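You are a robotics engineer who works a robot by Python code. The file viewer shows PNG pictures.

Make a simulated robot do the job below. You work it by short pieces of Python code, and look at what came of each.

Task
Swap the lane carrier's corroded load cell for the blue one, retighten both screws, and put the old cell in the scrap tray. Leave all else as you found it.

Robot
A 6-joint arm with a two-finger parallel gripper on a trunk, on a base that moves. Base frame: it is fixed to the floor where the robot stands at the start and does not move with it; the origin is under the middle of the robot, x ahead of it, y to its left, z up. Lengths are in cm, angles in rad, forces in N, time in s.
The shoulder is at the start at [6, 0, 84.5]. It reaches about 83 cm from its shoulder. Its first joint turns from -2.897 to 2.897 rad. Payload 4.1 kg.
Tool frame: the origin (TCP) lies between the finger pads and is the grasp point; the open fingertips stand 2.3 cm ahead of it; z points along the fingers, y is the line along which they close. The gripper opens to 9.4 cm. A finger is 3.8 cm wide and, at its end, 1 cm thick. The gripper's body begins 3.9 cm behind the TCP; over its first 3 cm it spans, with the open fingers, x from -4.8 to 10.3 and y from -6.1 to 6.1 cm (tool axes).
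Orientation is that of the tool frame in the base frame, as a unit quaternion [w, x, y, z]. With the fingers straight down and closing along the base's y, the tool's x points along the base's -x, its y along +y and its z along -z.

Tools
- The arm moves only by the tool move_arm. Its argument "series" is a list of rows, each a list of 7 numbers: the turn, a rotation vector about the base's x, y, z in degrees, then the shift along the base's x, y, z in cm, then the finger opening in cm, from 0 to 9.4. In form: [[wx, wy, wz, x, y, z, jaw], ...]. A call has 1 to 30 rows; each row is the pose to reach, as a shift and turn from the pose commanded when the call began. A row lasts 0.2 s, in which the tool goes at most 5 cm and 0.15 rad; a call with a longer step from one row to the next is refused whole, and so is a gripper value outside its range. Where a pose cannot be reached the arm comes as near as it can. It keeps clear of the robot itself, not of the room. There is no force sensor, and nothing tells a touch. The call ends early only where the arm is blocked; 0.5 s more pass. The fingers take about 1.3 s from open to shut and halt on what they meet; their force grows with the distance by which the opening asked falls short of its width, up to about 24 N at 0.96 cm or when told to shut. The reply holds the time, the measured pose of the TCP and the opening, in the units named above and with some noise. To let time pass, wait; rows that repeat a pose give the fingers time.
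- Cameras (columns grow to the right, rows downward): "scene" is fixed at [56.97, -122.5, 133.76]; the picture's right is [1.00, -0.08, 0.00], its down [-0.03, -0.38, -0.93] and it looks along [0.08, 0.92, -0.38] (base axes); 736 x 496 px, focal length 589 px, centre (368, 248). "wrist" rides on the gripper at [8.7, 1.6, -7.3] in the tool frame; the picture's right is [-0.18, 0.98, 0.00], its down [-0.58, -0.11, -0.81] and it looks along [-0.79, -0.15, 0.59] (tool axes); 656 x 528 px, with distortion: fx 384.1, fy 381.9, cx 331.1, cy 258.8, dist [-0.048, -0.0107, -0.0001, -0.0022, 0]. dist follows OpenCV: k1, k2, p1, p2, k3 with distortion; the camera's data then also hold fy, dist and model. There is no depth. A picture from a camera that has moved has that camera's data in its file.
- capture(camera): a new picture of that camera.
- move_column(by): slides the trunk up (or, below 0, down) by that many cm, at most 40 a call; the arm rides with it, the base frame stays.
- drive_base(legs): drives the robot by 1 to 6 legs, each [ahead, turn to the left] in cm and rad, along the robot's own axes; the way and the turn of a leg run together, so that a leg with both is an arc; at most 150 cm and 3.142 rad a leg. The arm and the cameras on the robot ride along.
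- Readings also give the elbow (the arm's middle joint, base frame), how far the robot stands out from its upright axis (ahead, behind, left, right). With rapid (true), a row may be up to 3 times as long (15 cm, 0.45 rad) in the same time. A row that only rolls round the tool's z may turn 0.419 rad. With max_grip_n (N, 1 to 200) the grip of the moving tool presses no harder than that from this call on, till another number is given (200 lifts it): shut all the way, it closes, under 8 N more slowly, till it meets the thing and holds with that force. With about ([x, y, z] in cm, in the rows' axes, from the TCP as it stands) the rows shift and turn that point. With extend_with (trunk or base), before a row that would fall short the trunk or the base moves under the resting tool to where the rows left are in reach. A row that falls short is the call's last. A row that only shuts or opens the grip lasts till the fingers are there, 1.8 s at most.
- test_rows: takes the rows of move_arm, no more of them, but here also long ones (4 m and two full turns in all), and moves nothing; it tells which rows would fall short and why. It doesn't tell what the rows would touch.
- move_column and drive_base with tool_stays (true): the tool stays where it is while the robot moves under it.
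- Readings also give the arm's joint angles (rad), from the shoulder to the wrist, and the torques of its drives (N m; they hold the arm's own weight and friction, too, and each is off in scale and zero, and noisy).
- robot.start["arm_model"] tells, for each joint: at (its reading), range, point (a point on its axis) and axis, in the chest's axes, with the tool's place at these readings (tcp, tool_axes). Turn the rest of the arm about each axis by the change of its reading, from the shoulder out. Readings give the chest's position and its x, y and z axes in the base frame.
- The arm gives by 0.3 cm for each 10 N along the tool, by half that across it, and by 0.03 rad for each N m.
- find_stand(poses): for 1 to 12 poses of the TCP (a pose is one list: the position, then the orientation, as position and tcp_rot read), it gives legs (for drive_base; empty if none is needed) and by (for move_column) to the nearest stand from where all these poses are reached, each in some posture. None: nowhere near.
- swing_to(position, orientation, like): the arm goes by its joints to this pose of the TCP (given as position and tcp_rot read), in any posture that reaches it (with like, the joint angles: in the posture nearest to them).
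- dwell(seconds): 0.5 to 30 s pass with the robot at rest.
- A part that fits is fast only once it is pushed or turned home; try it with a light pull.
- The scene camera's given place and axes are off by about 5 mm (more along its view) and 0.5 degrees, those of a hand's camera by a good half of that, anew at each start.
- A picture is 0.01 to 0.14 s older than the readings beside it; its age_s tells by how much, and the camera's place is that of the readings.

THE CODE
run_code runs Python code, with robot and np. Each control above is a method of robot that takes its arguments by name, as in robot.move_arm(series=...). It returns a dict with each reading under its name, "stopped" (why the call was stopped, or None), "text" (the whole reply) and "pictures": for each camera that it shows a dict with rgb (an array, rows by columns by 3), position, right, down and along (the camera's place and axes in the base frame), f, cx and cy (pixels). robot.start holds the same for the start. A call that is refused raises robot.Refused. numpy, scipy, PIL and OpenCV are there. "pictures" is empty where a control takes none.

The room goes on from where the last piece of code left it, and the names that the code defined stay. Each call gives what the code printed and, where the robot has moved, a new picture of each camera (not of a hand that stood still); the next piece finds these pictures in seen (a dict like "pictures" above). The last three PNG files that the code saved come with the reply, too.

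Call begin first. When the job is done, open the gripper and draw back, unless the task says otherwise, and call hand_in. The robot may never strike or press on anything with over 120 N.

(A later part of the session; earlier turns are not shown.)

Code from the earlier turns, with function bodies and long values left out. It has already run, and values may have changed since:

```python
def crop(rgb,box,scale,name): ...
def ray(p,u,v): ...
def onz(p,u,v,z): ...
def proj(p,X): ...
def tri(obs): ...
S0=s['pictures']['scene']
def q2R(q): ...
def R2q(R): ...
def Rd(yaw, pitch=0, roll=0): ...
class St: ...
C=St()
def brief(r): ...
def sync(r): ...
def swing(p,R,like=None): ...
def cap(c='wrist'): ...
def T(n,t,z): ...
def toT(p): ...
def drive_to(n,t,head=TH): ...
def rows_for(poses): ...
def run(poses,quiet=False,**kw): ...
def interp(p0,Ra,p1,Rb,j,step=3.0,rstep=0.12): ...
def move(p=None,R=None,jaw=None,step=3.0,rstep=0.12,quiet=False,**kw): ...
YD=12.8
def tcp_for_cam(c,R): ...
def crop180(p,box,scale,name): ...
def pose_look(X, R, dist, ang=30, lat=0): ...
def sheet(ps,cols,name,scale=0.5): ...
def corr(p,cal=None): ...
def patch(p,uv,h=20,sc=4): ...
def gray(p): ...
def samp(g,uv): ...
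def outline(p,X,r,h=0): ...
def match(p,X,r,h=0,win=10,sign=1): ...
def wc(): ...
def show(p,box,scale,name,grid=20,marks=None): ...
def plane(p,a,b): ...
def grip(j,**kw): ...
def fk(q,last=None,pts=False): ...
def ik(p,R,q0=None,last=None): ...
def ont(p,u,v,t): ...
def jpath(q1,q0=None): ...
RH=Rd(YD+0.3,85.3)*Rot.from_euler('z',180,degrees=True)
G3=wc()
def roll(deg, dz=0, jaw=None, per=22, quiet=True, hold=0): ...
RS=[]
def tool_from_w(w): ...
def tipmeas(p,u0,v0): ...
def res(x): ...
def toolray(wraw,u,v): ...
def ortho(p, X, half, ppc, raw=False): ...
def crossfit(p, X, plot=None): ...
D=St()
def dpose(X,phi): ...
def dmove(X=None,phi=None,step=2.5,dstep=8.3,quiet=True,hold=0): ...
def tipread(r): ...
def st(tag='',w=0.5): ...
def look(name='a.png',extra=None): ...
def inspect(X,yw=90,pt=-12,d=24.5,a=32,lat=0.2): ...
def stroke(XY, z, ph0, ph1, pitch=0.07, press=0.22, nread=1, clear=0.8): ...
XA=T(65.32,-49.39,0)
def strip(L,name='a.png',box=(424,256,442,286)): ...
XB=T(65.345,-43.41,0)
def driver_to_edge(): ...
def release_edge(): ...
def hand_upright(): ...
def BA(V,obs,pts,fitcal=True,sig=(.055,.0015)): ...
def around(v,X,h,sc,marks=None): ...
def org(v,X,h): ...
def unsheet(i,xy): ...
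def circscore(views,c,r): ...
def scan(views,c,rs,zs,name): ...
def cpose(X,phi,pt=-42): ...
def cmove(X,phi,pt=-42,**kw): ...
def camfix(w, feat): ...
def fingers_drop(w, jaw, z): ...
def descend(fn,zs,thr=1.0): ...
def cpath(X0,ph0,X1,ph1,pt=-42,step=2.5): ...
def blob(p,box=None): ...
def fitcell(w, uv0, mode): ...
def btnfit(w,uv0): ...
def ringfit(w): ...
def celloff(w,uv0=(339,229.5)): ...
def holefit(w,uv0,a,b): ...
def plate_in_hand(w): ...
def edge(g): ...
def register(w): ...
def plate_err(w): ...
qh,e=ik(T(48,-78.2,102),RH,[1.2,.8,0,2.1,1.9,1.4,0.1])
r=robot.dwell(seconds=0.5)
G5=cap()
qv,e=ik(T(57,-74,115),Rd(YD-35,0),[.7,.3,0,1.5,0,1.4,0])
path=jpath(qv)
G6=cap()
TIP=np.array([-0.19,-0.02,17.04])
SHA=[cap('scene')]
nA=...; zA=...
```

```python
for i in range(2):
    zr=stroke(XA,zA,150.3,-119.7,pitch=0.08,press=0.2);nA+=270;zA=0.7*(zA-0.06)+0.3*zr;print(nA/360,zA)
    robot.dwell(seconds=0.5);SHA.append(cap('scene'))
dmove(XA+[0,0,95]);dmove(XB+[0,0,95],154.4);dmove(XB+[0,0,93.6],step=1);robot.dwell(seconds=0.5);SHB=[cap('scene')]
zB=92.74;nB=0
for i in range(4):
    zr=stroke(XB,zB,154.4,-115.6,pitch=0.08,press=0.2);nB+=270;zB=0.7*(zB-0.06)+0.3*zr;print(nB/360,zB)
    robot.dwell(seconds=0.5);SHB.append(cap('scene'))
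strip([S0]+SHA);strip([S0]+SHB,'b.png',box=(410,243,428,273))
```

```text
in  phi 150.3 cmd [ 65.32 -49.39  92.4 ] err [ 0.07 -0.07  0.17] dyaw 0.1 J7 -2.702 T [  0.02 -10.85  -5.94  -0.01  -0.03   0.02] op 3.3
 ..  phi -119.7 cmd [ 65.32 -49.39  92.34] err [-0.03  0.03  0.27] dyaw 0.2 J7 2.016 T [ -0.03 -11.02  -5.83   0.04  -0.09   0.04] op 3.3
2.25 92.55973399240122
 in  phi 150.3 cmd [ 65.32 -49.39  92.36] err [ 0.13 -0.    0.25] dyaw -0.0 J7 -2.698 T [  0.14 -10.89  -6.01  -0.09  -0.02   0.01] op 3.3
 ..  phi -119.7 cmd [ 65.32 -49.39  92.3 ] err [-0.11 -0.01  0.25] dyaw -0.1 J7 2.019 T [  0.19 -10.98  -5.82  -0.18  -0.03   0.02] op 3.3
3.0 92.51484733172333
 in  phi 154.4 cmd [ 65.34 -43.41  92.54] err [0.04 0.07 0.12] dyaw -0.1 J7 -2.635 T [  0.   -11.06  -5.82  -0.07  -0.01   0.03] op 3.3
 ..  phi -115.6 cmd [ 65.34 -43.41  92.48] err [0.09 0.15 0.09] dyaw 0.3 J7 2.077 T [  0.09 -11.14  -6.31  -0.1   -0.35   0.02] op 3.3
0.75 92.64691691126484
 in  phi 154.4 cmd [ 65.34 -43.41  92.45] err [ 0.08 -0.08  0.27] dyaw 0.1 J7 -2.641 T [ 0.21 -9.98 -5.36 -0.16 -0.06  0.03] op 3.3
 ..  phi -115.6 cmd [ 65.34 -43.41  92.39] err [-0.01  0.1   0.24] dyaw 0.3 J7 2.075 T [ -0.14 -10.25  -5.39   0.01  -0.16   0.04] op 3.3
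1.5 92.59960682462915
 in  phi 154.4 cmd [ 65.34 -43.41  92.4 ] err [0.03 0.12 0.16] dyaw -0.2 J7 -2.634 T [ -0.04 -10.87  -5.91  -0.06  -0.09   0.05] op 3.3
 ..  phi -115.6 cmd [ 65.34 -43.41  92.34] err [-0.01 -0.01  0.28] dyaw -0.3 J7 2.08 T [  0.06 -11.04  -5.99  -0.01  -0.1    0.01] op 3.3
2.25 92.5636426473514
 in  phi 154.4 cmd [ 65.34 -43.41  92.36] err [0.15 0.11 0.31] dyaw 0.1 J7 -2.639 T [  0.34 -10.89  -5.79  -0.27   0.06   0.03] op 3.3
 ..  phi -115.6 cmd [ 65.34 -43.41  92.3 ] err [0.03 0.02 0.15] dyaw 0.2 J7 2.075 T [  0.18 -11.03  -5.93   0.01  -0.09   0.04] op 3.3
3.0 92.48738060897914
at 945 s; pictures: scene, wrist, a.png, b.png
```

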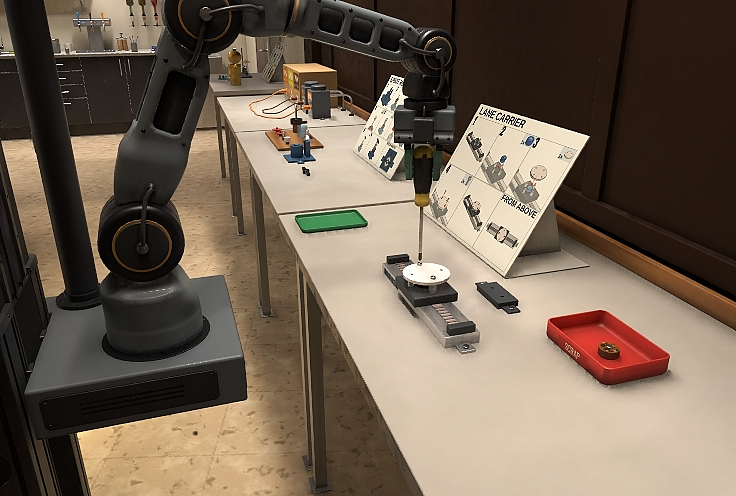

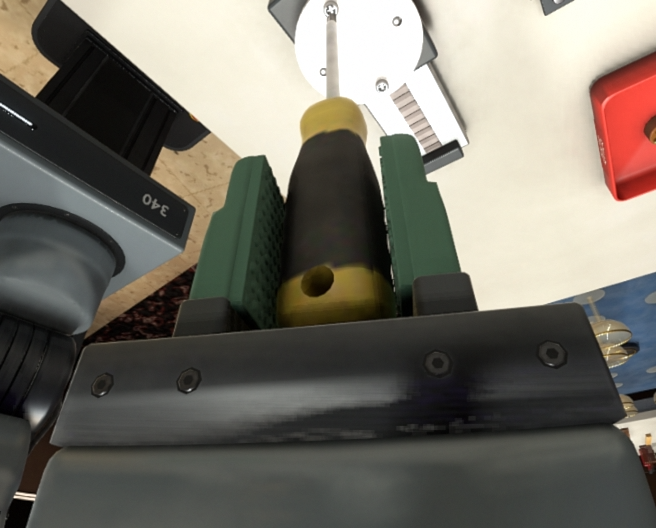

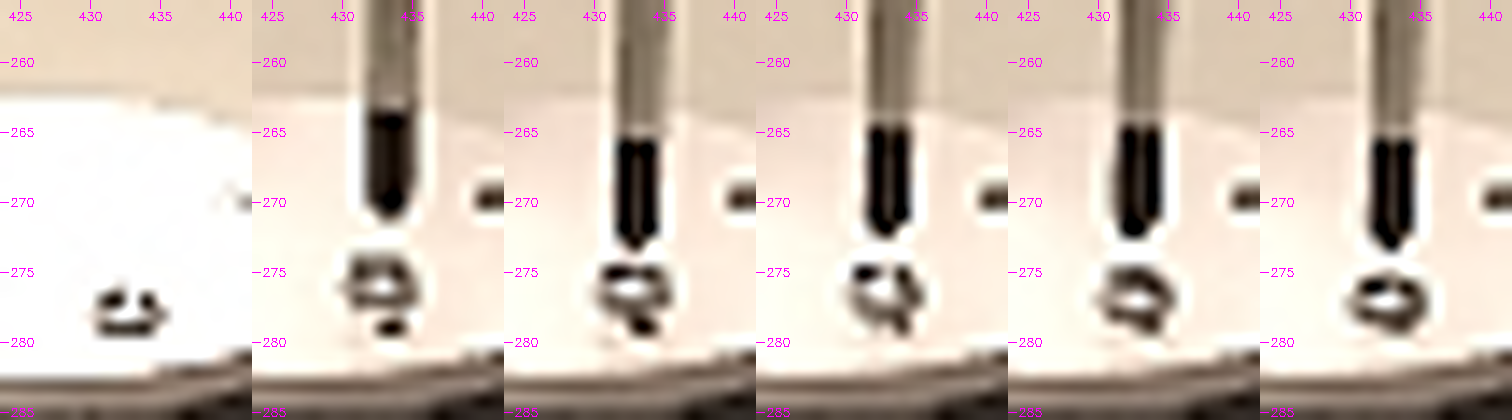

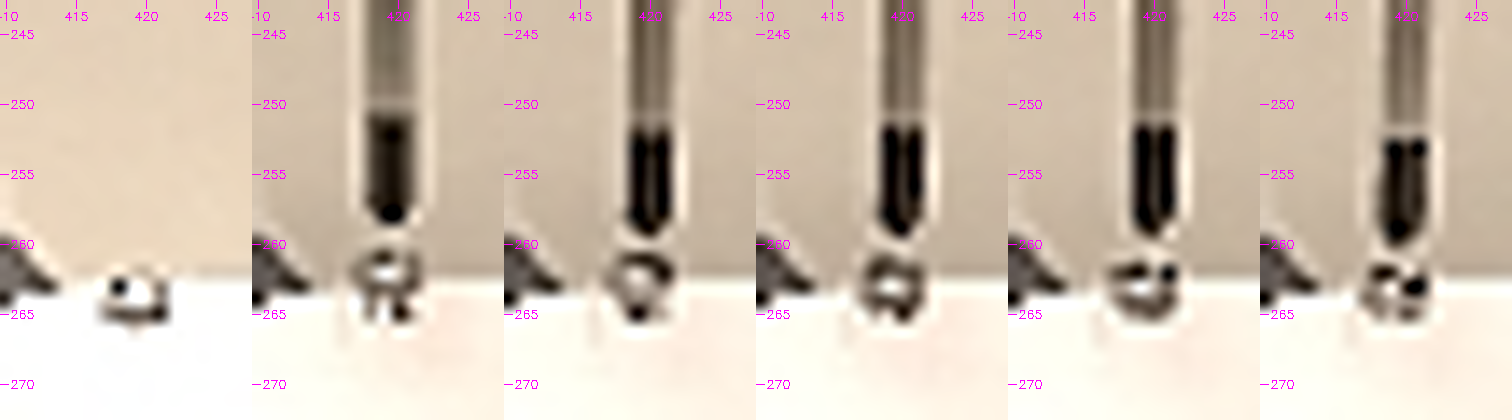

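```python
def tighten(XY,z,ph0,ph1,press=0.33,dph=8,thr=0.11,enter=True):
    up=lambda h:np.r_[XY[:2],h]
    if enter:
        dmove(up(z+0.8),ph0);dmove(up(z+0.35),step=0.3);dmove(up(z-press),step=0.15);st(' in ')
    out=[];ph=ph0
    while ph>ph1+1e-6:
        ph=max(ph-dph,ph1);r=dmove(up(z-press+0.08*(ph-ph0)/360),ph,step=9)
        e=(q2R(r['tcp_rot'])*C.R.inv()).as_rotvec(degrees=True)[2];tq=r['joint torques']
        out.append((ph,tq[6],e,tipread(r)[2],tq[1]))
        if abs(tq[6]-0.025)>thr or abs(e)>1.0 or r['stopped']:break
    o=np.array(out);print('phi',o[:,0].round(0).tolist());print('T7',o[:,1].tolist());print('dyaw',o[:,2].round(1).tolist());print('z',o[:,3].round(2).tolist());print('T2',o[:,4].round(1).tolist())
    return ph
ph=tighten(XB,92.5,154.4,-115.6)
if ph<=-115.5:
    dmove(XB+[0,0,93.25],step=0.3,hold=1);nB+=270
    ph=tighten(XB,92.44,154.4,-115.6)
print(nB,ph)
```

```text
in  phi 154.4 cmd [ 65.34 -43.41  92.17] err [0.03 0.06 0.38] dyaw -0.1 J7 -2.641 T [ 0.44 -9.04 -4.74 -0.24 -0.09  0.04] op 3.3
phi [146.0, 138.0, 130.0, 122.0, 114.0, 106.0, 98.0, 90.0, 82.0, 74.0, 66.0, 58.0, 50.0, 42.0, 34.0, 26.0, 18.0, 10.0, 2.0, -6.0, -14.0, -22.0, -30.0, -38.0, -46.0, -54.0, -62.0, -70.0, -78.0, -86.0, -94.0, -102.0, -110.0, -116.0]
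T7 [-0.01, -0.01, 0.08, 0.02, 0.04, 0.01, 0.01, 0.05, -0.02, 0.04, 0.05, 0.03, 0.02, 0.06, 0.11, 0.1, 0.1, 0.07, 0.05, 0.04, 0.06, 0.05, 0.03, 0.02, -0.03, 0.05, 0.06, 0.05, 0.03, 0.07, 0.04, 0.07, 0.07, 0.04]
dyaw [0.1, 0.2, 0.1, 0.1, -0.0, 0.1, -0.0, 0.2, 0.1, 0.3, 0.1, 0.2, 0.1, 0.2, 0.1, 0.3, 0.1, 0.3, 0.3, 0.0, 0.2, 0.1, 0.1, 0.1, 0.0, -0.1, 0.0, 0.2, -0.0, 0.0, 0.2, 0.1, 0.1, 0.1]
z [92.55, 92.55, 92.57, 92.51, 92.51, 92.51, 92.51, 92.42, 92.42, 92.37, 92.49, 92.49, 92.49, 92.49, 92.48, 92.48, 92.52, 92.52, 92.52, 92.39, 92.39, 92.38, 92.38, 92.38, 92.52, 92.55, 92.46, 92.45, 92.45, 92.45, 92.45, 92.45, 92.44, 92.5]
T2 [-9.6, -8.8, -9.1, -10.2, -10.2, -10.1, -10.0, -10.4, -10.5, -10.4, -10.2, -8.9, -9.0, -8.9, -9.6, -9.8, -9.1, -8.8, -9.0, -10.0, -9.7, -10.1, -10.1, -10.2, -10.3, -9.8, -10.7, -9.9, -10.5, -9.7, -10.8, -10.7, -9.6, -10.3]
 in  phi 154.4 cmd [ 65.34 -43.41  92.11] err [-0.01  0.07  0.42] dyaw -0.2 J7 -2.637 T [  0.27 -10.22  -5.39  -0.24  -0.09   0.02] op 3.28
phi [146.0, 138.0, 130.0, 122.0, 114.0, 106.0, 98.0, 90.0, 82.0, 74.0, 66.0, 58.0, 50.0, 42.0, 34.0, 26.0, 18.0, 10.0, 2.0, -6.0, -14.0, -22.0, -30.0, -38.0, -46.0, -54.0, -62.0, -70.0, -78.0, -86.0, -94.0, -102.0, -110.0, -116.0]
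T7 [0.05, 0.06, 0.04, 0.06, 0.04, 0.08, 0.08, 0.05, 0.04, 0.06, 0.0, 0.07, 0.05, 0.0, 0.06, -0.01, 0.05, 0.07, 0.06, 0.06, 0.06, 0.06, 0.03, 0.02, 0.07, 0.07, 0.06, 0.06, 0.03, 0.07, 0.06, 0.06, 0.09, 0.06]
dyaw [0.2, 0.2, 0.3, 0.4, 0.2, 0.1, 0.2, 0.0, 0.2, 0.2, 0.2, 0.4, 0.1, 0.1, 0.2, 0.2, 0.2, -0.0, 0.2, 0.1, 0.2, 0.1, 0.0, 0.2, 0.4, 0.3, 0.4, 0.2, 0.4, -0.0, 0.2, 0.3, 0.2, 0.1]
z [92.53, 92.53, 92.53, 92.52, 92.52, 92.44, 92.38, 92.41, 92.4, 92.41, 92.41, 92.41, 92.44, 92.34, 92.34, 92.38, 92.38, 92.48, 92.48, 92.47, 92.47, 92.47, 92.36, 92.36, 92.36, 92.35, 92.45, 92.45, 92.41, 92.41, 92.41, 92.4, 92.4, 92.4]
T2 [-9.7, -10.0, -10.4, -9.8, -10.3, -10.0, -10.0, -10.4, -10.4, -10.2, -11.3, -10.0, -9.9, -9.6, -11.0, -10.4, -10.8, -10.4, -11.1, -10.5, -11.0, -10.7, -10.5, -11.3, -11.0, -9.9, -10.1, -9.6, -10.9, -11.3, -11.3, -10.3, -10.8, -10.9]
1350 -115.6
at 1007 s; pictures: scene, wrist
```

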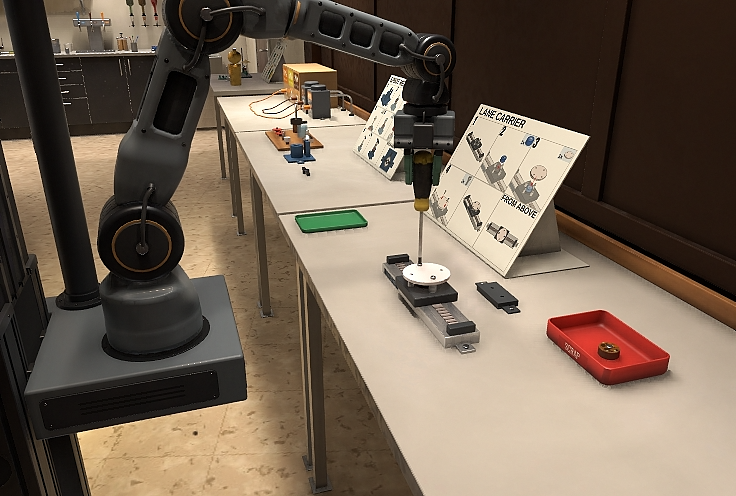

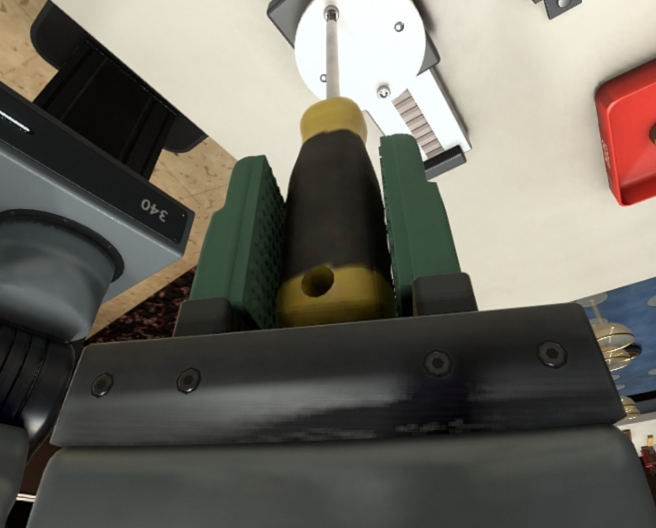

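```python
dmove(XB+[0,0,93.2],step=0.3,hold=1);nB+=270;robot.dwell(seconds=0.5);SHB.append(cap('scene'))
ph=tighten(XB,92.39,154.4,-115.6,press=0.38,dph=6)
print(nB,ph);SHB.append(cap('scene'))
strip([S0]+SHB[-3:],'b.png',box=(410,243,428,273))
```

```text
in  phi 154.4 cmd [ 65.34 -43.41  92.01] err [-0.07 -0.07  0.3 ] dyaw 0.1 J7 -2.639 T [  0.05 -10.13  -5.53  -0.07  -0.38   0.02] op 3.28
phi [148.0, 142.0, 136.0, 130.0, 124.0, 118.0, 112.0, 106.0, 100.0, 94.0, 88.0, 82.0, 76.0, 70.0, 64.0, 58.0, 52.0, 46.0, 40.0, 34.0, 28.0, 22.0, 16.0, 10.0, 4.0, -2.0, -8.0, -14.0, -20.0, -26.0, -32.0, -38.0, -44.0, -50.0, -56.0, -62.0, -68.0, -74.0, -80.0, -86.0]
T7 [0.05, 0.06, 0.06, 0.05, 0.06, 0.07, 0.07, 0.0, 0.05, -0.04, 0.06, 0.06, 0.07, 0.05, 0.01, 0.06, 0.08, 0.06, 0.04, 0.05, 0.05, 0.04, 0.07, 0.02, 0.08, 0.1, 0.02, 0.07, 0.07, 0.04, 0.1, 0.04, 0.06, 0.04, 0.08, 0.13, 0.13, 0.12, 0.12, 0.18]
dyaw [0.3, 0.2, 0.2, 0.2, 0.2, 0.3, 0.0, 0.3, 0.3, -0.1, 0.2, 0.3, 0.2, 0.5, 0.1, 0.2, 0.3, 0.3, 0.1, -0.0, 0.0, 0.3, 0.5, 0.2, 0.3, -0.1, 0.2, 0.3, 0.4, 0.2, 0.2, 0.4, 0.2, 0.3, 0.5, 0.3, 0.4, 0.1, 0.4, 0.6]
z [92.31, 92.31, 92.45, 92.32, 92.32, 92.32, 92.32, 92.5, 92.44, 92.43, 92.43, 92.38, 92.38, 92.38, 92.38, 92.38, 92.45, 92.32, 92.44, 92.44, 92.44, 92.44, 92.44, 92.3, 92.29, 92.26, 92.38, 92.38, 92.38, 92.38, 92.38, 92.4, 92.4, 92.4, 92.33, 92.33, 92.37, 92.37, 92.35, 92.35]
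T2 [-9.8, -10.5, -10.6, -11.4, -10.1, -10.4, -10.8, -10.2, -9.8, -10.2, -10.3, -10.0, -9.4, -9.8, -9.6, -10.2, -10.2, -9.6, -10.0, -9.3, -10.8, -10.9, -10.9, -10.3, -10.9, -10.2, -9.5, -9.4, -11.2, -10.8, -10.6, -9.6, -10.0, -11.1, -11.4, -11.4, -11.2, -10.3, -11.5, -11.1]
1620 -85.6
at 1042 s; pictures: scene, wrist, b.png
```

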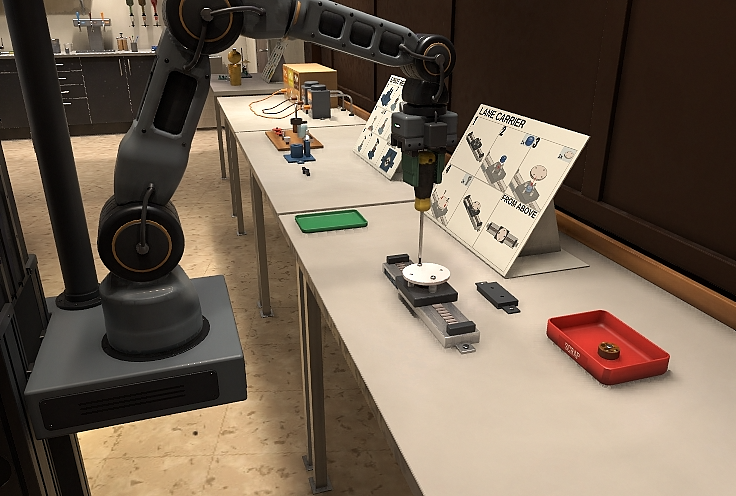

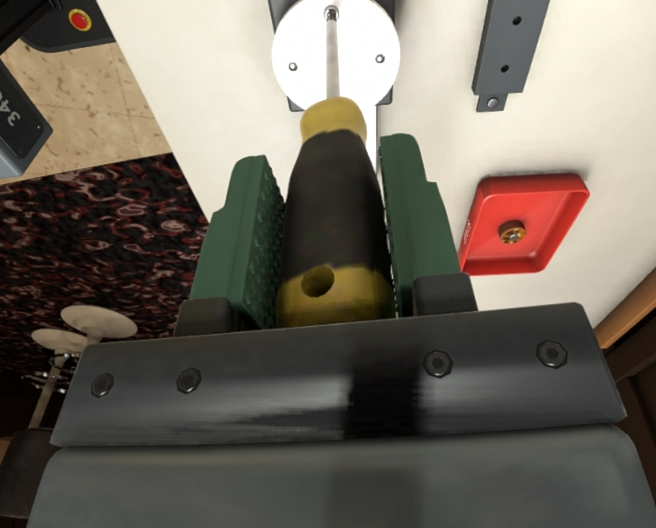

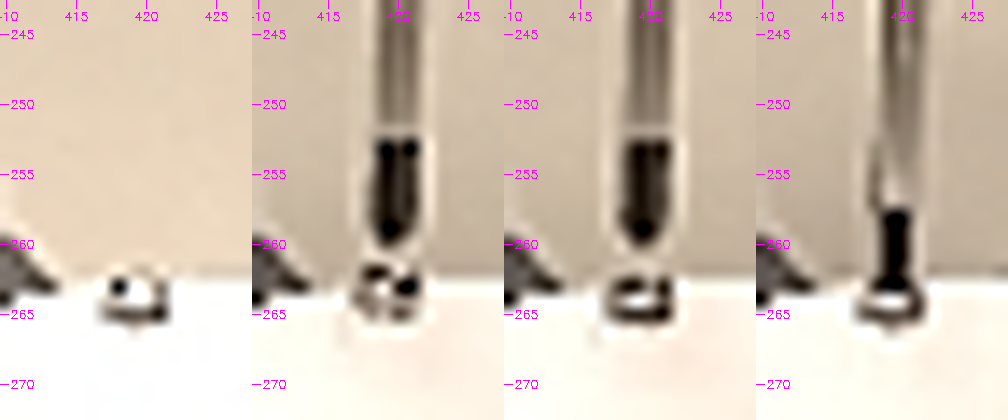

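```python
phB=-85.2
dmove(None,phB);dmove(XB+[0,0,93.2],step=0.2,hold=1);dmove(XB+[0,0,94.5]);dmove(XA+[0,0,94.5],150.3)
zA=92.52
for i in range(2):
    zr=stroke(XA,zA,150.3,-119.7,pitch=0.07,press=0.25);nA+=270;zA=zA-0.053;print(nA/360,zA,zr)
ph=tighten(XA,92.4,150.3,-119.7,press=0.4,dph=6);print(nA,ph)
```

```text
in  phi 150.3 cmd [ 65.32 -49.39  92.27] err [-0.03 -0.01  0.26] dyaw -0.1 J7 -2.695 T [ -0.05 -12.41  -6.97  -0.01  -0.21   0.02] op 3.28
 ..  phi -119.7 cmd [ 65.32 -49.39  92.22] err [-0.05 -0.01  0.31] dyaw -0.0 J7 2.025 T [ -0.33 -11.75  -6.61   0.29  -0.13   0.  ] op 3.28
3.75 92.467 92.53059176881891
 in  phi 150.3 cmd [ 65.32 -49.39  92.22] err [0.04 0.11 0.23] dyaw 0.3 J7 -2.702 T [  0.1  -12.27  -6.7   -0.11  -0.06   0.07] op 3.28
 ..  phi -119.7 cmd [ 65.32 -49.39  92.16] err [0.08 0.08 0.31] dyaw 0.1 J7 2.023 T [ -0.03 -12.89  -7.57  -0.04  -0.31   0.01] op 3.28
4.5 92.414 92.47079425696654
 in  phi 150.3 cmd [ 65.32 -49.39  92.  ] err [ 0.02 -0.02  0.39] dyaw -0.0 J7 -2.693 T [  0.02 -10.87  -6.02  -0.08  -0.15   0.05] op 3.28
phi [144.0, 138.0, 132.0, 126.0, 120.0, 114.0, 108.0, 102.0, 96.0, 90.0, 84.0, 78.0, 72.0, 66.0, 60.0, 54.0, 48.0, 42.0, 36.0, 30.0, 24.0, 18.0, 12.0, 6.0, 0.0, -6.0, -12.0, -18.0, -24.0, -30.0, -36.0, -42.0, -48.0, -54.0, -60.0, -66.0]
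T7 [0.04, 0.06, 0.0, 0.04, 0.06, 0.04, 0.03, -0.03, 0.02, 0.06, 0.06, 0.06, 0.03, 0.05, 0.08, 0.03, 0.04, 0.04, 0.05, 0.08, 0.06, 0.03, 0.09, 0.02, 0.04, 0.03, 0.05, 0.07, 0.06, 0.09, 0.1, 0.13, 0.11, 0.1, 0.09, 0.15]
dyaw [0.2, 0.3, -0.0, 0.2, 0.2, 0.0, 0.2, 0.5, 0.0, 0.2, 0.4, 0.4, 0.3, 0.2, 0.4, 0.2, 0.2, -0.1, 0.2, 0.3, 0.1, 0.1, 0.2, 0.0, 0.2, 0.2, 0.4, 0.3, -0.0, 0.2, 0.2, 0.3, 0.1, 0.3, 0.1, 0.3]
z [92.39, 92.35, 92.34, 92.34, 92.34, 92.43, 92.43, 92.43, 92.48, 92.48, 92.48, 92.48, 92.48, 92.36, 92.36, 92.37, 92.37, 92.21, 92.21, 92.21, 92.21, 92.21, 92.21, 92.37, 92.37, 92.36, 92.35, 92.35, 92.39, 92.39, 92.39, 92.39, 92.45, 92.45, 92.45, 92.45]
T2 [-11.4, -10.4, -11.1, -10.6, -11.4, -11.2, -11.4, -11.4, -11.3, -11.1, -11.2, -11.0, -10.7, -10.1, -11.0, -10.1, -10.8, -10.9, -10.8, -10.0, -10.2, -10.0, -10.9, -10.0, -11.0, -10.9, -10.9, -10.6, -10.9, -10.7, -10.8, -11.5, -11.5, -11.2, -11.5, -10.9]
1620 -65.69999999999999
at 1113 s; pictures: scene, wrist
```

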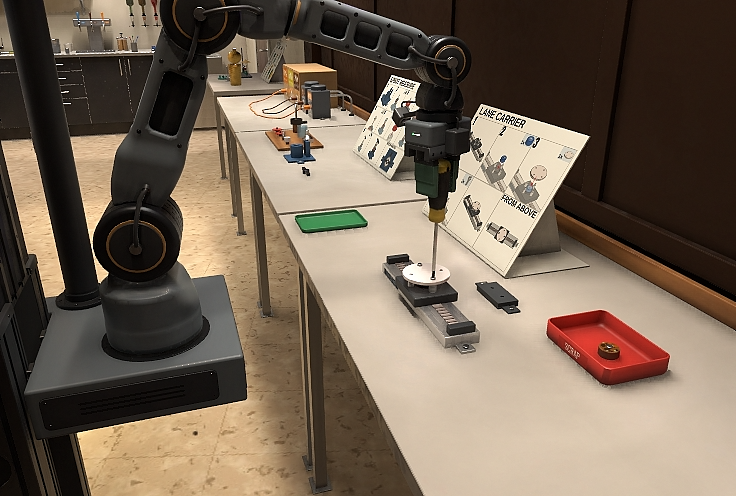

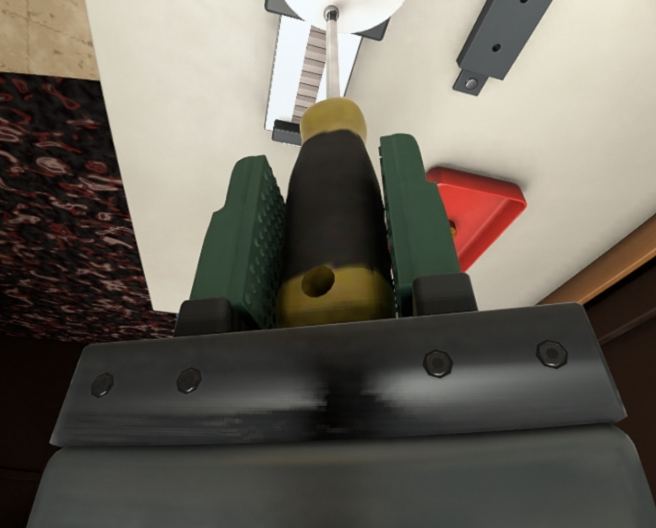

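```python
print(D.phi, phB)
st('now')
dmove(XA+[0,0,91.85],step=0.1);st('pressed')
ph=tighten(XA,92.36,D.phi,-140,press=0.51,dph=4,thr=0.27,enter=False);print(ph)
w,sc=look()
```

```text
-65.69999999999999 -85.2
now phi -65.7 cmd [ 65.32 -49.39  91.95] err [-0.01  0.04  0.5 ] dyaw 0.3 J7 1.075 T [ -0.1  -10.86  -5.68   0.01  -0.02   0.05] op 3.28
pressed phi -65.7 cmd [ 65.32 -49.39  91.85] err [-0.01  0.04  0.6 ] dyaw 0.3 J7 1.075 T [  0.   -10.64  -5.63   0.03  -0.03   0.04] op 3.28
phi [-70.0, -74.0, -78.0, -82.0, -86.0, -90.0, -94.0, -98.0, -102.0, -106.0, -110.0, -114.0, -118.0, -122.0, -126.0, -130.0, -134.0, -138.0, -140.0]
T7 [0.16, 0.15, 0.15, 0.15, 0.12, 0.2, 0.14, 0.14, 0.17, 0.21, 0.16, 0.21, 0.22, 0.24, 0.22, 0.24, 0.2, 0.23, 0.22]
dyaw [0.4, 0.4, 0.5, 0.3, 0.3, 0.5, 0.3, 0.6, 0.2, 0.5, 0.7, 0.7, 0.4, 0.7, 0.5, 0.7, 0.2, 0.4, 0.5]
z [92.45, 92.36, 92.36, 92.36, 92.39, 92.39, 92.39, 92.4, 92.4, 92.39, 92.39, 92.39, 92.39, 92.39, 92.39, 92.39, 92.39, 92.39, 92.28]
T2 [-9.8, -9.9, -10.2, -9.3, -9.4, -9.2, -9.4, -11.1, -10.6, -11.0, -11.0, -9.8, -10.5, -10.0, -9.9, -10.3, -9.6, -10.3, -10.4]
-140
at 1126 s; pictures: scene, wrist, a.png
```

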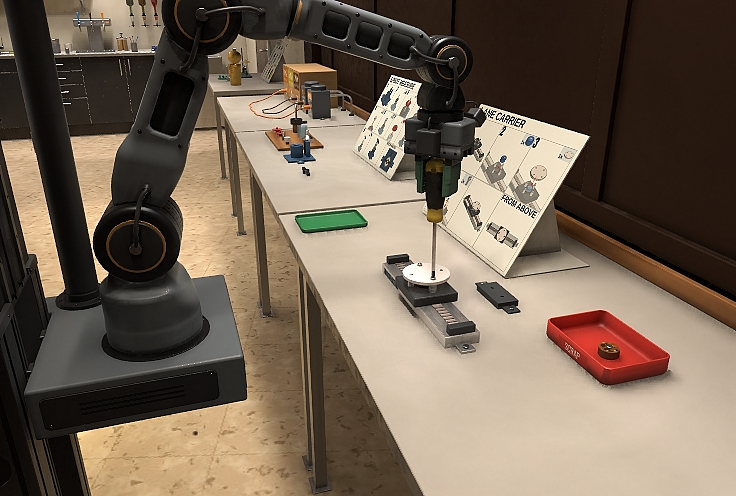

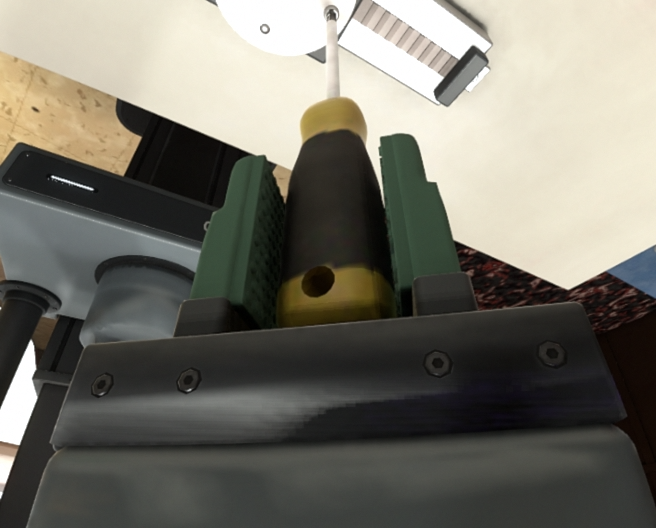

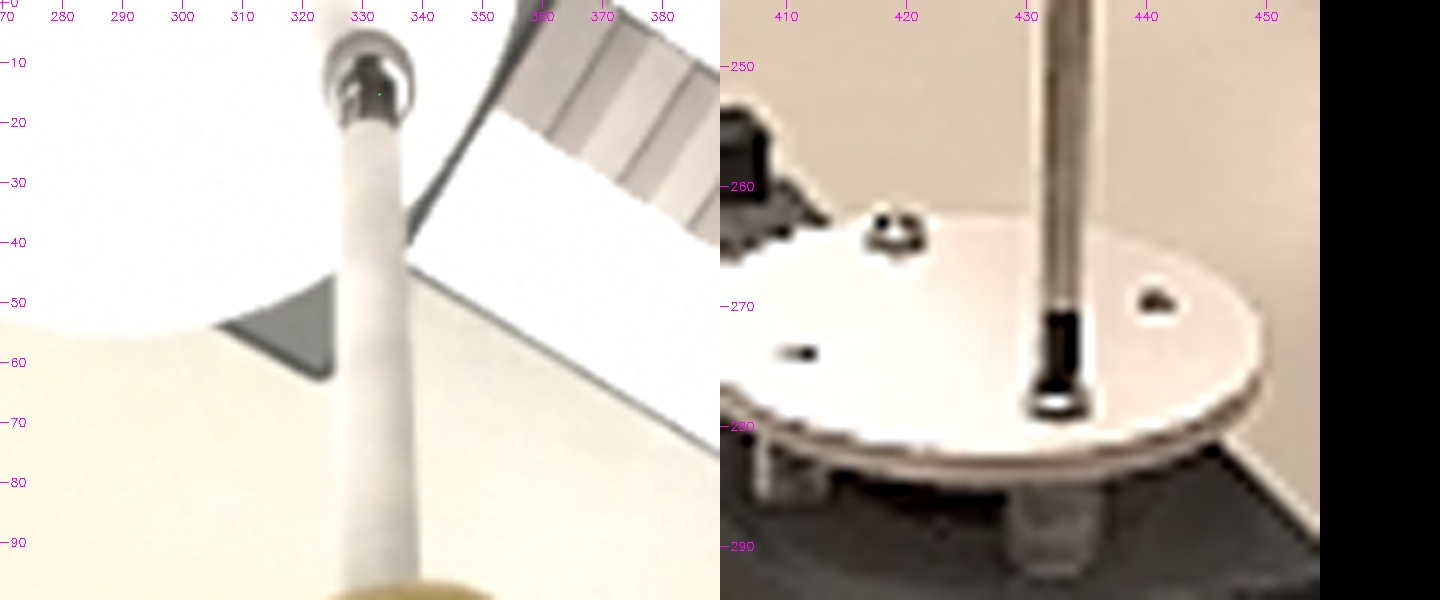

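```python
phA=-139.5
dmove(None,phA);dmove(XA+[0,0,93.2],step=0.2,hold=1)
def final(XY,ph0,ph1,cap_=0.45,press=0.6,dph=4,enter=True,z=92.36):
    up=lambda h:np.r_[XY[:2],h]
    if enter:
        dmove(up(z+0.85),ph0);dmove(up(z+0.35),step=0.3);dmove(up(z-0.2),step=0.15);r=st(' in ')
        assert tipread(r)[2]<92.56
        dmove(up(z-press),step=0.15);st(' pr ')
    out=[];ph=ph0;why='range'
    while ph>ph1+1e-6:
        ph=max(ph-dph,ph1);r=dmove(up(z-press),ph,step=9)
        e=(q2R(r['tcp_rot'])*C.R.inv()).as_rotvec(degrees=True)[2];tq=r['joint torques']
        out.append((ph,tq[6],e,tipread(r)[2],tq[1]));o=np.array(out)
        if tq[6]-0.025>cap_ or abs(e)>1.6 or r['stopped']:why='cap';break
        if o[-1,3]>92.56:why='riding up';break
        if len(o)>5 and o[-2:,1].max()<o[:-2,1].max()-0.14:why='torque fell';break
    print(why);print('phi',o[:,0].round(0).tolist());print('T7',o[:,1].tolist());print('dyaw',o[:,2].round(1).tolist());print('z',o[:,3].round(2).tolist());print('T2',o[:,4].round(1).tolist())
    return ph
ph=final(XA,phA+180,phA+180-88)
w,sc=look();sheet([show(g,(260,230,400,330),4,None) for g in(G6,w)],2,'b.png',1)
```

```text
in  phi 40.5 cmd [ 65.32 -49.39  92.16] err [ 0.02 -0.03  0.27] dyaw 0.1 J7 -0.78 T [ -0.11 -12.94  -7.38  -0.02   0.17   0.03] op 3.28
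 pr  phi 40.5 cmd [ 65.32 -49.39  91.76] err [-0.   -0.01  0.63] dyaw 0.1 J7 -0.78 T [-0.02 -9.97 -5.24  0.02 -0.02  0.07] op 3.28
range
phi [36.0, 32.0, 28.0, 24.0, 20.0, 16.0, 12.0, 8.0, 4.0, 0.0, -4.0, -8.0, -12.0, -16.0, -20.0, -24.0, -28.0, -32.0, -36.0, -40.0, -44.0, -48.0]
T7 [0.25, 0.23, 0.24, 0.3, 0.25, 0.26, 0.28, 0.22, 0.31, 0.28, 0.32, 0.24, 0.35, 0.26, 0.35, 0.36, 0.33, 0.36, 0.39, 0.42, 0.42, 0.43]
dyaw [0.5, 0.7, 0.9, 0.5, 0.7, 0.4, 0.6, 0.6, 0.6, 0.8, 0.5, 0.8, 0.8, 0.8, 1.0, 0.9, 0.7, 1.0, 0.7, 1.0, 0.9, 1.1]
z [92.39, 92.39, 92.39, 92.39, 92.39, 92.39, 92.39, 92.36, 92.36, 92.36, 92.36, 92.36, 92.36, 92.36, 92.3, 92.3, 92.41, 92.41, 92.41, 92.33, 92.33, 92.33]
T2 [-8.9, -10.2, -9.4, -8.9, -9.3, -9.6, -9.4, -9.1, -9.2, -9.8, -10.4, -9.8, -9.1, -10.4, -9.9, -10.1, -9.3, -8.7, -8.7, -10.0, -9.9, -9.6]
at 1149 s; pictures: scene, wrist, a.png, b.png
```

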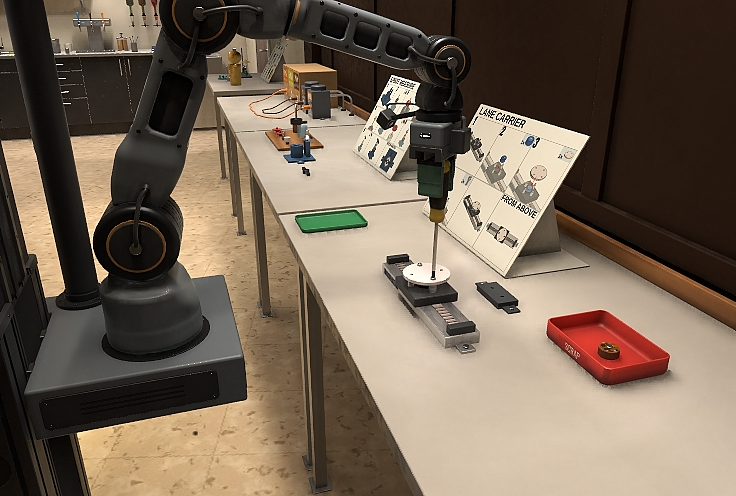

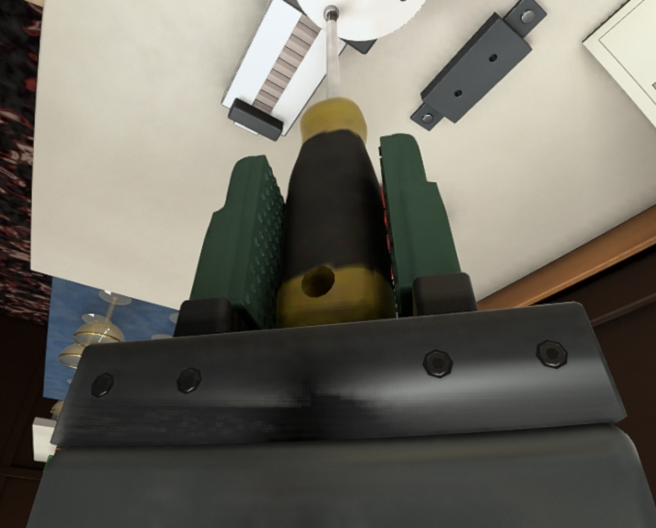

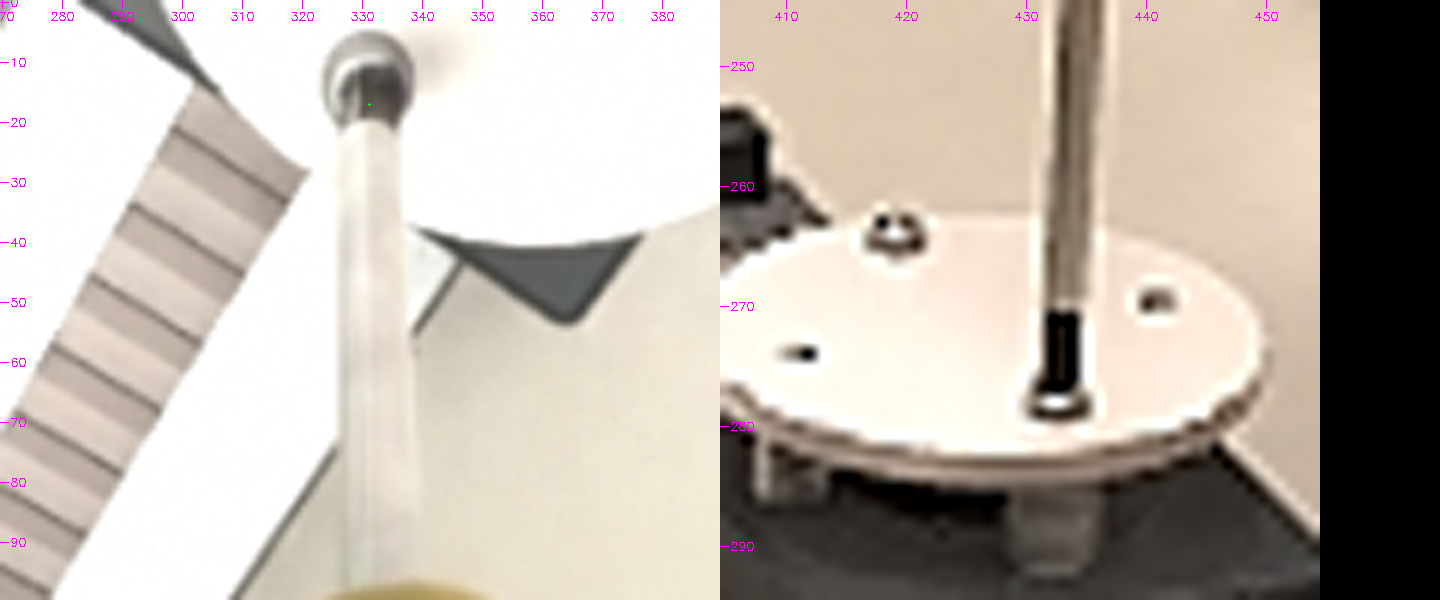

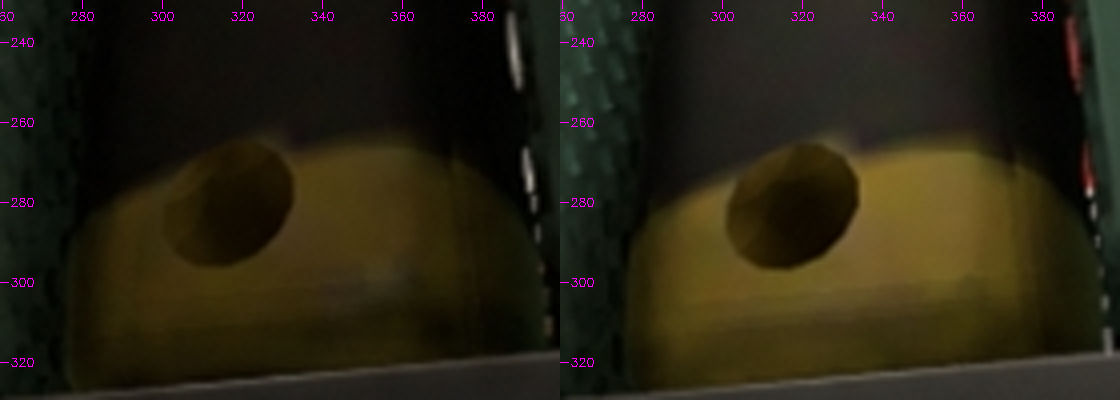

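```python
r=robot.dwell(seconds=0.5);print('rest',r['joint torques'][6])
r=dmove(XA+[0,0,91.76],D.phi-4,dstep=4);print('end of move',r['joint torques'][6])
for i in range(4):st('dwell')
```

```text
rest 0.3
end of move 0.43
dwell phi -51.5 cmd [ 65.32 -49.39  91.76] err [ 0.06 -0.06  0.57] dyaw 0.5 J7 0.82 T [ 0.28 -9.78 -5.36  0.1  -0.07  0.26] op 3.28
dwell phi -51.5 cmd [ 65.32 -49.39  91.76] err [ 0.07 -0.06  0.57] dyaw 0.5 J7 0.822 T [  0.08 -10.05  -5.27   0.06  -0.11   0.23] op 3.28
dwell phi -51.5 cmd [ 65.32 -49.39  91.76] err [ 0.05 -0.09  0.57] dyaw 0.2 J7 0.826 T [  0.08 -10.14  -5.35   0.07  -0.01   0.15] op 3.28
dwell phi -51.5 cmd [ 65.32 -49.39  91.76] err [ 0.07 -0.06  0.57] dyaw 0.5 J7 0.822 T [  0.16 -10.15  -5.48   0.09   0.     0.27] op 3.28
at 1152 s; pictures: scene, wrist
```

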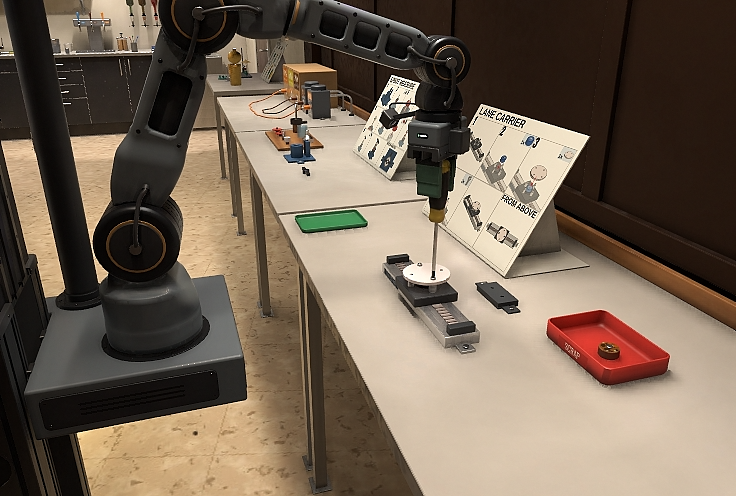

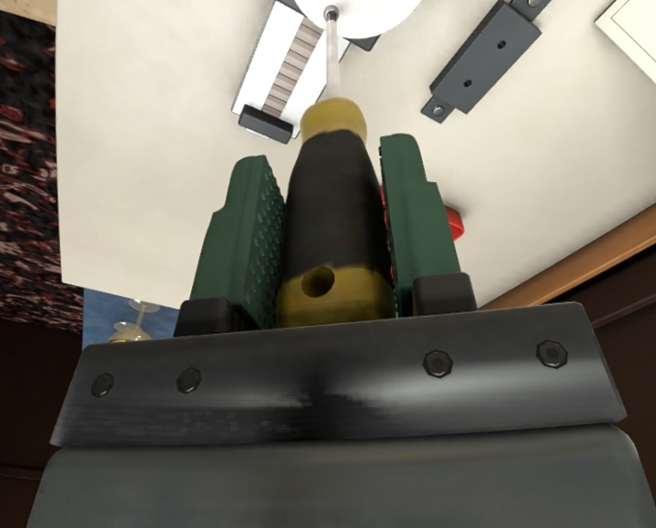

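```python
phA=D.phi+0.8
dmove(None,phA);dmove(XA+[0,0,93.2],step=0.2,hold=1);dmove(XA+[0,0,94.5])
dmove(XB+[0,0,94.5],phB+180)
ph=final(XB,phB+180,phB+180-200,cap_=0.39);print(ph)
st('dwell');w,sc=look()
```

```text
in  phi 94.8 cmd [ 65.34 -43.41  92.16] err [-0.01 -0.29  0.48] dyaw 0.1 J7 -1.597 T [ 0.06 -9.83 -5.43  0.01 -0.03  0.04] op 3.28
Traceback (most recent call last):
  File "code82", line 5, in <module>
    ph=final(XB,phB+180,phB+180-200,cap_=0.39);print(ph)
  File "code80", line 8, in final
    assert tipread(r)[2]<92.56
           ^^^^^^^^^^^^^^^^^^^
AssertionError
at 1162 s; pictures: scene, wrist
```

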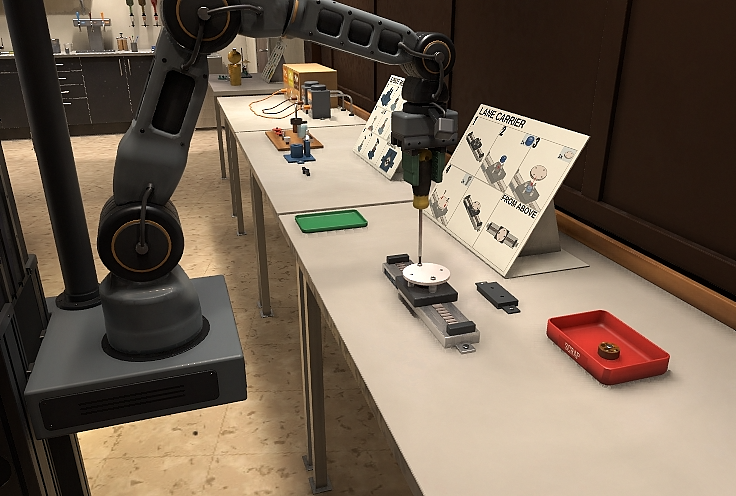

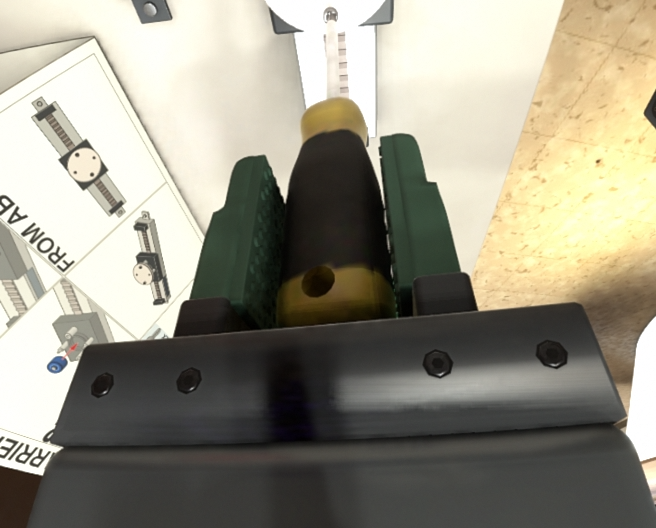

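```python
w0,sc0=look('b.png')
dmove(XB+[0,0,93.1],step=0.2,hold=1);st('up')
for i in range(3):
    r=robot.dwell(seconds=0.5);e=tipread(r)-toT(XB);print(e[:2])
    if np.linalg.norm(e[:2])<0.1:break
    X=C.p+C.R.apply(TIP);dmove(X-T(e[0],e[1],0)*0.7)
XB2=(C.p+C.R.apply(TIP))*[1,1,0];print(toT(XB2))
dmove(XB2+[0,0,92.75],step=0.15);st()
dmove(XB2+[0,0,92.2],step=0.15);r=st()
w,sc=look()
```

```text
up phi 94.8 cmd [ 65.34 -43.41  93.1 ] err [ 0.11 -0.03  0.17] dyaw 0.1 J7 -1.597 T [ -0.25 -12.91  -7.35  -0.05  -0.08   0.04] op 3.28
[ 0.113 -0.032]
[-0.013 -0.137]
[-0.002  0.004]
[ 65.275 -43.291   0.   ]
 phi 94.8 cmd [ 65.27 -43.29  92.75] err [ 0.08 -0.09  0.06] dyaw 0.1 J7 -1.595 T [ -0.11 -13.19  -7.59  -0.02   0.05   0.06] op 3.28
 phi 94.8 cmd [ 65.27 -43.29  92.2 ] err [ 0.15 -0.06  0.2 ] dyaw 0.1 J7 -1.593 T [  0.07 -12.23  -6.97  -0.1    0.17   0.05] op 3.28
at 1169 s; pictures: scene, wrist, b.png, a.png
```

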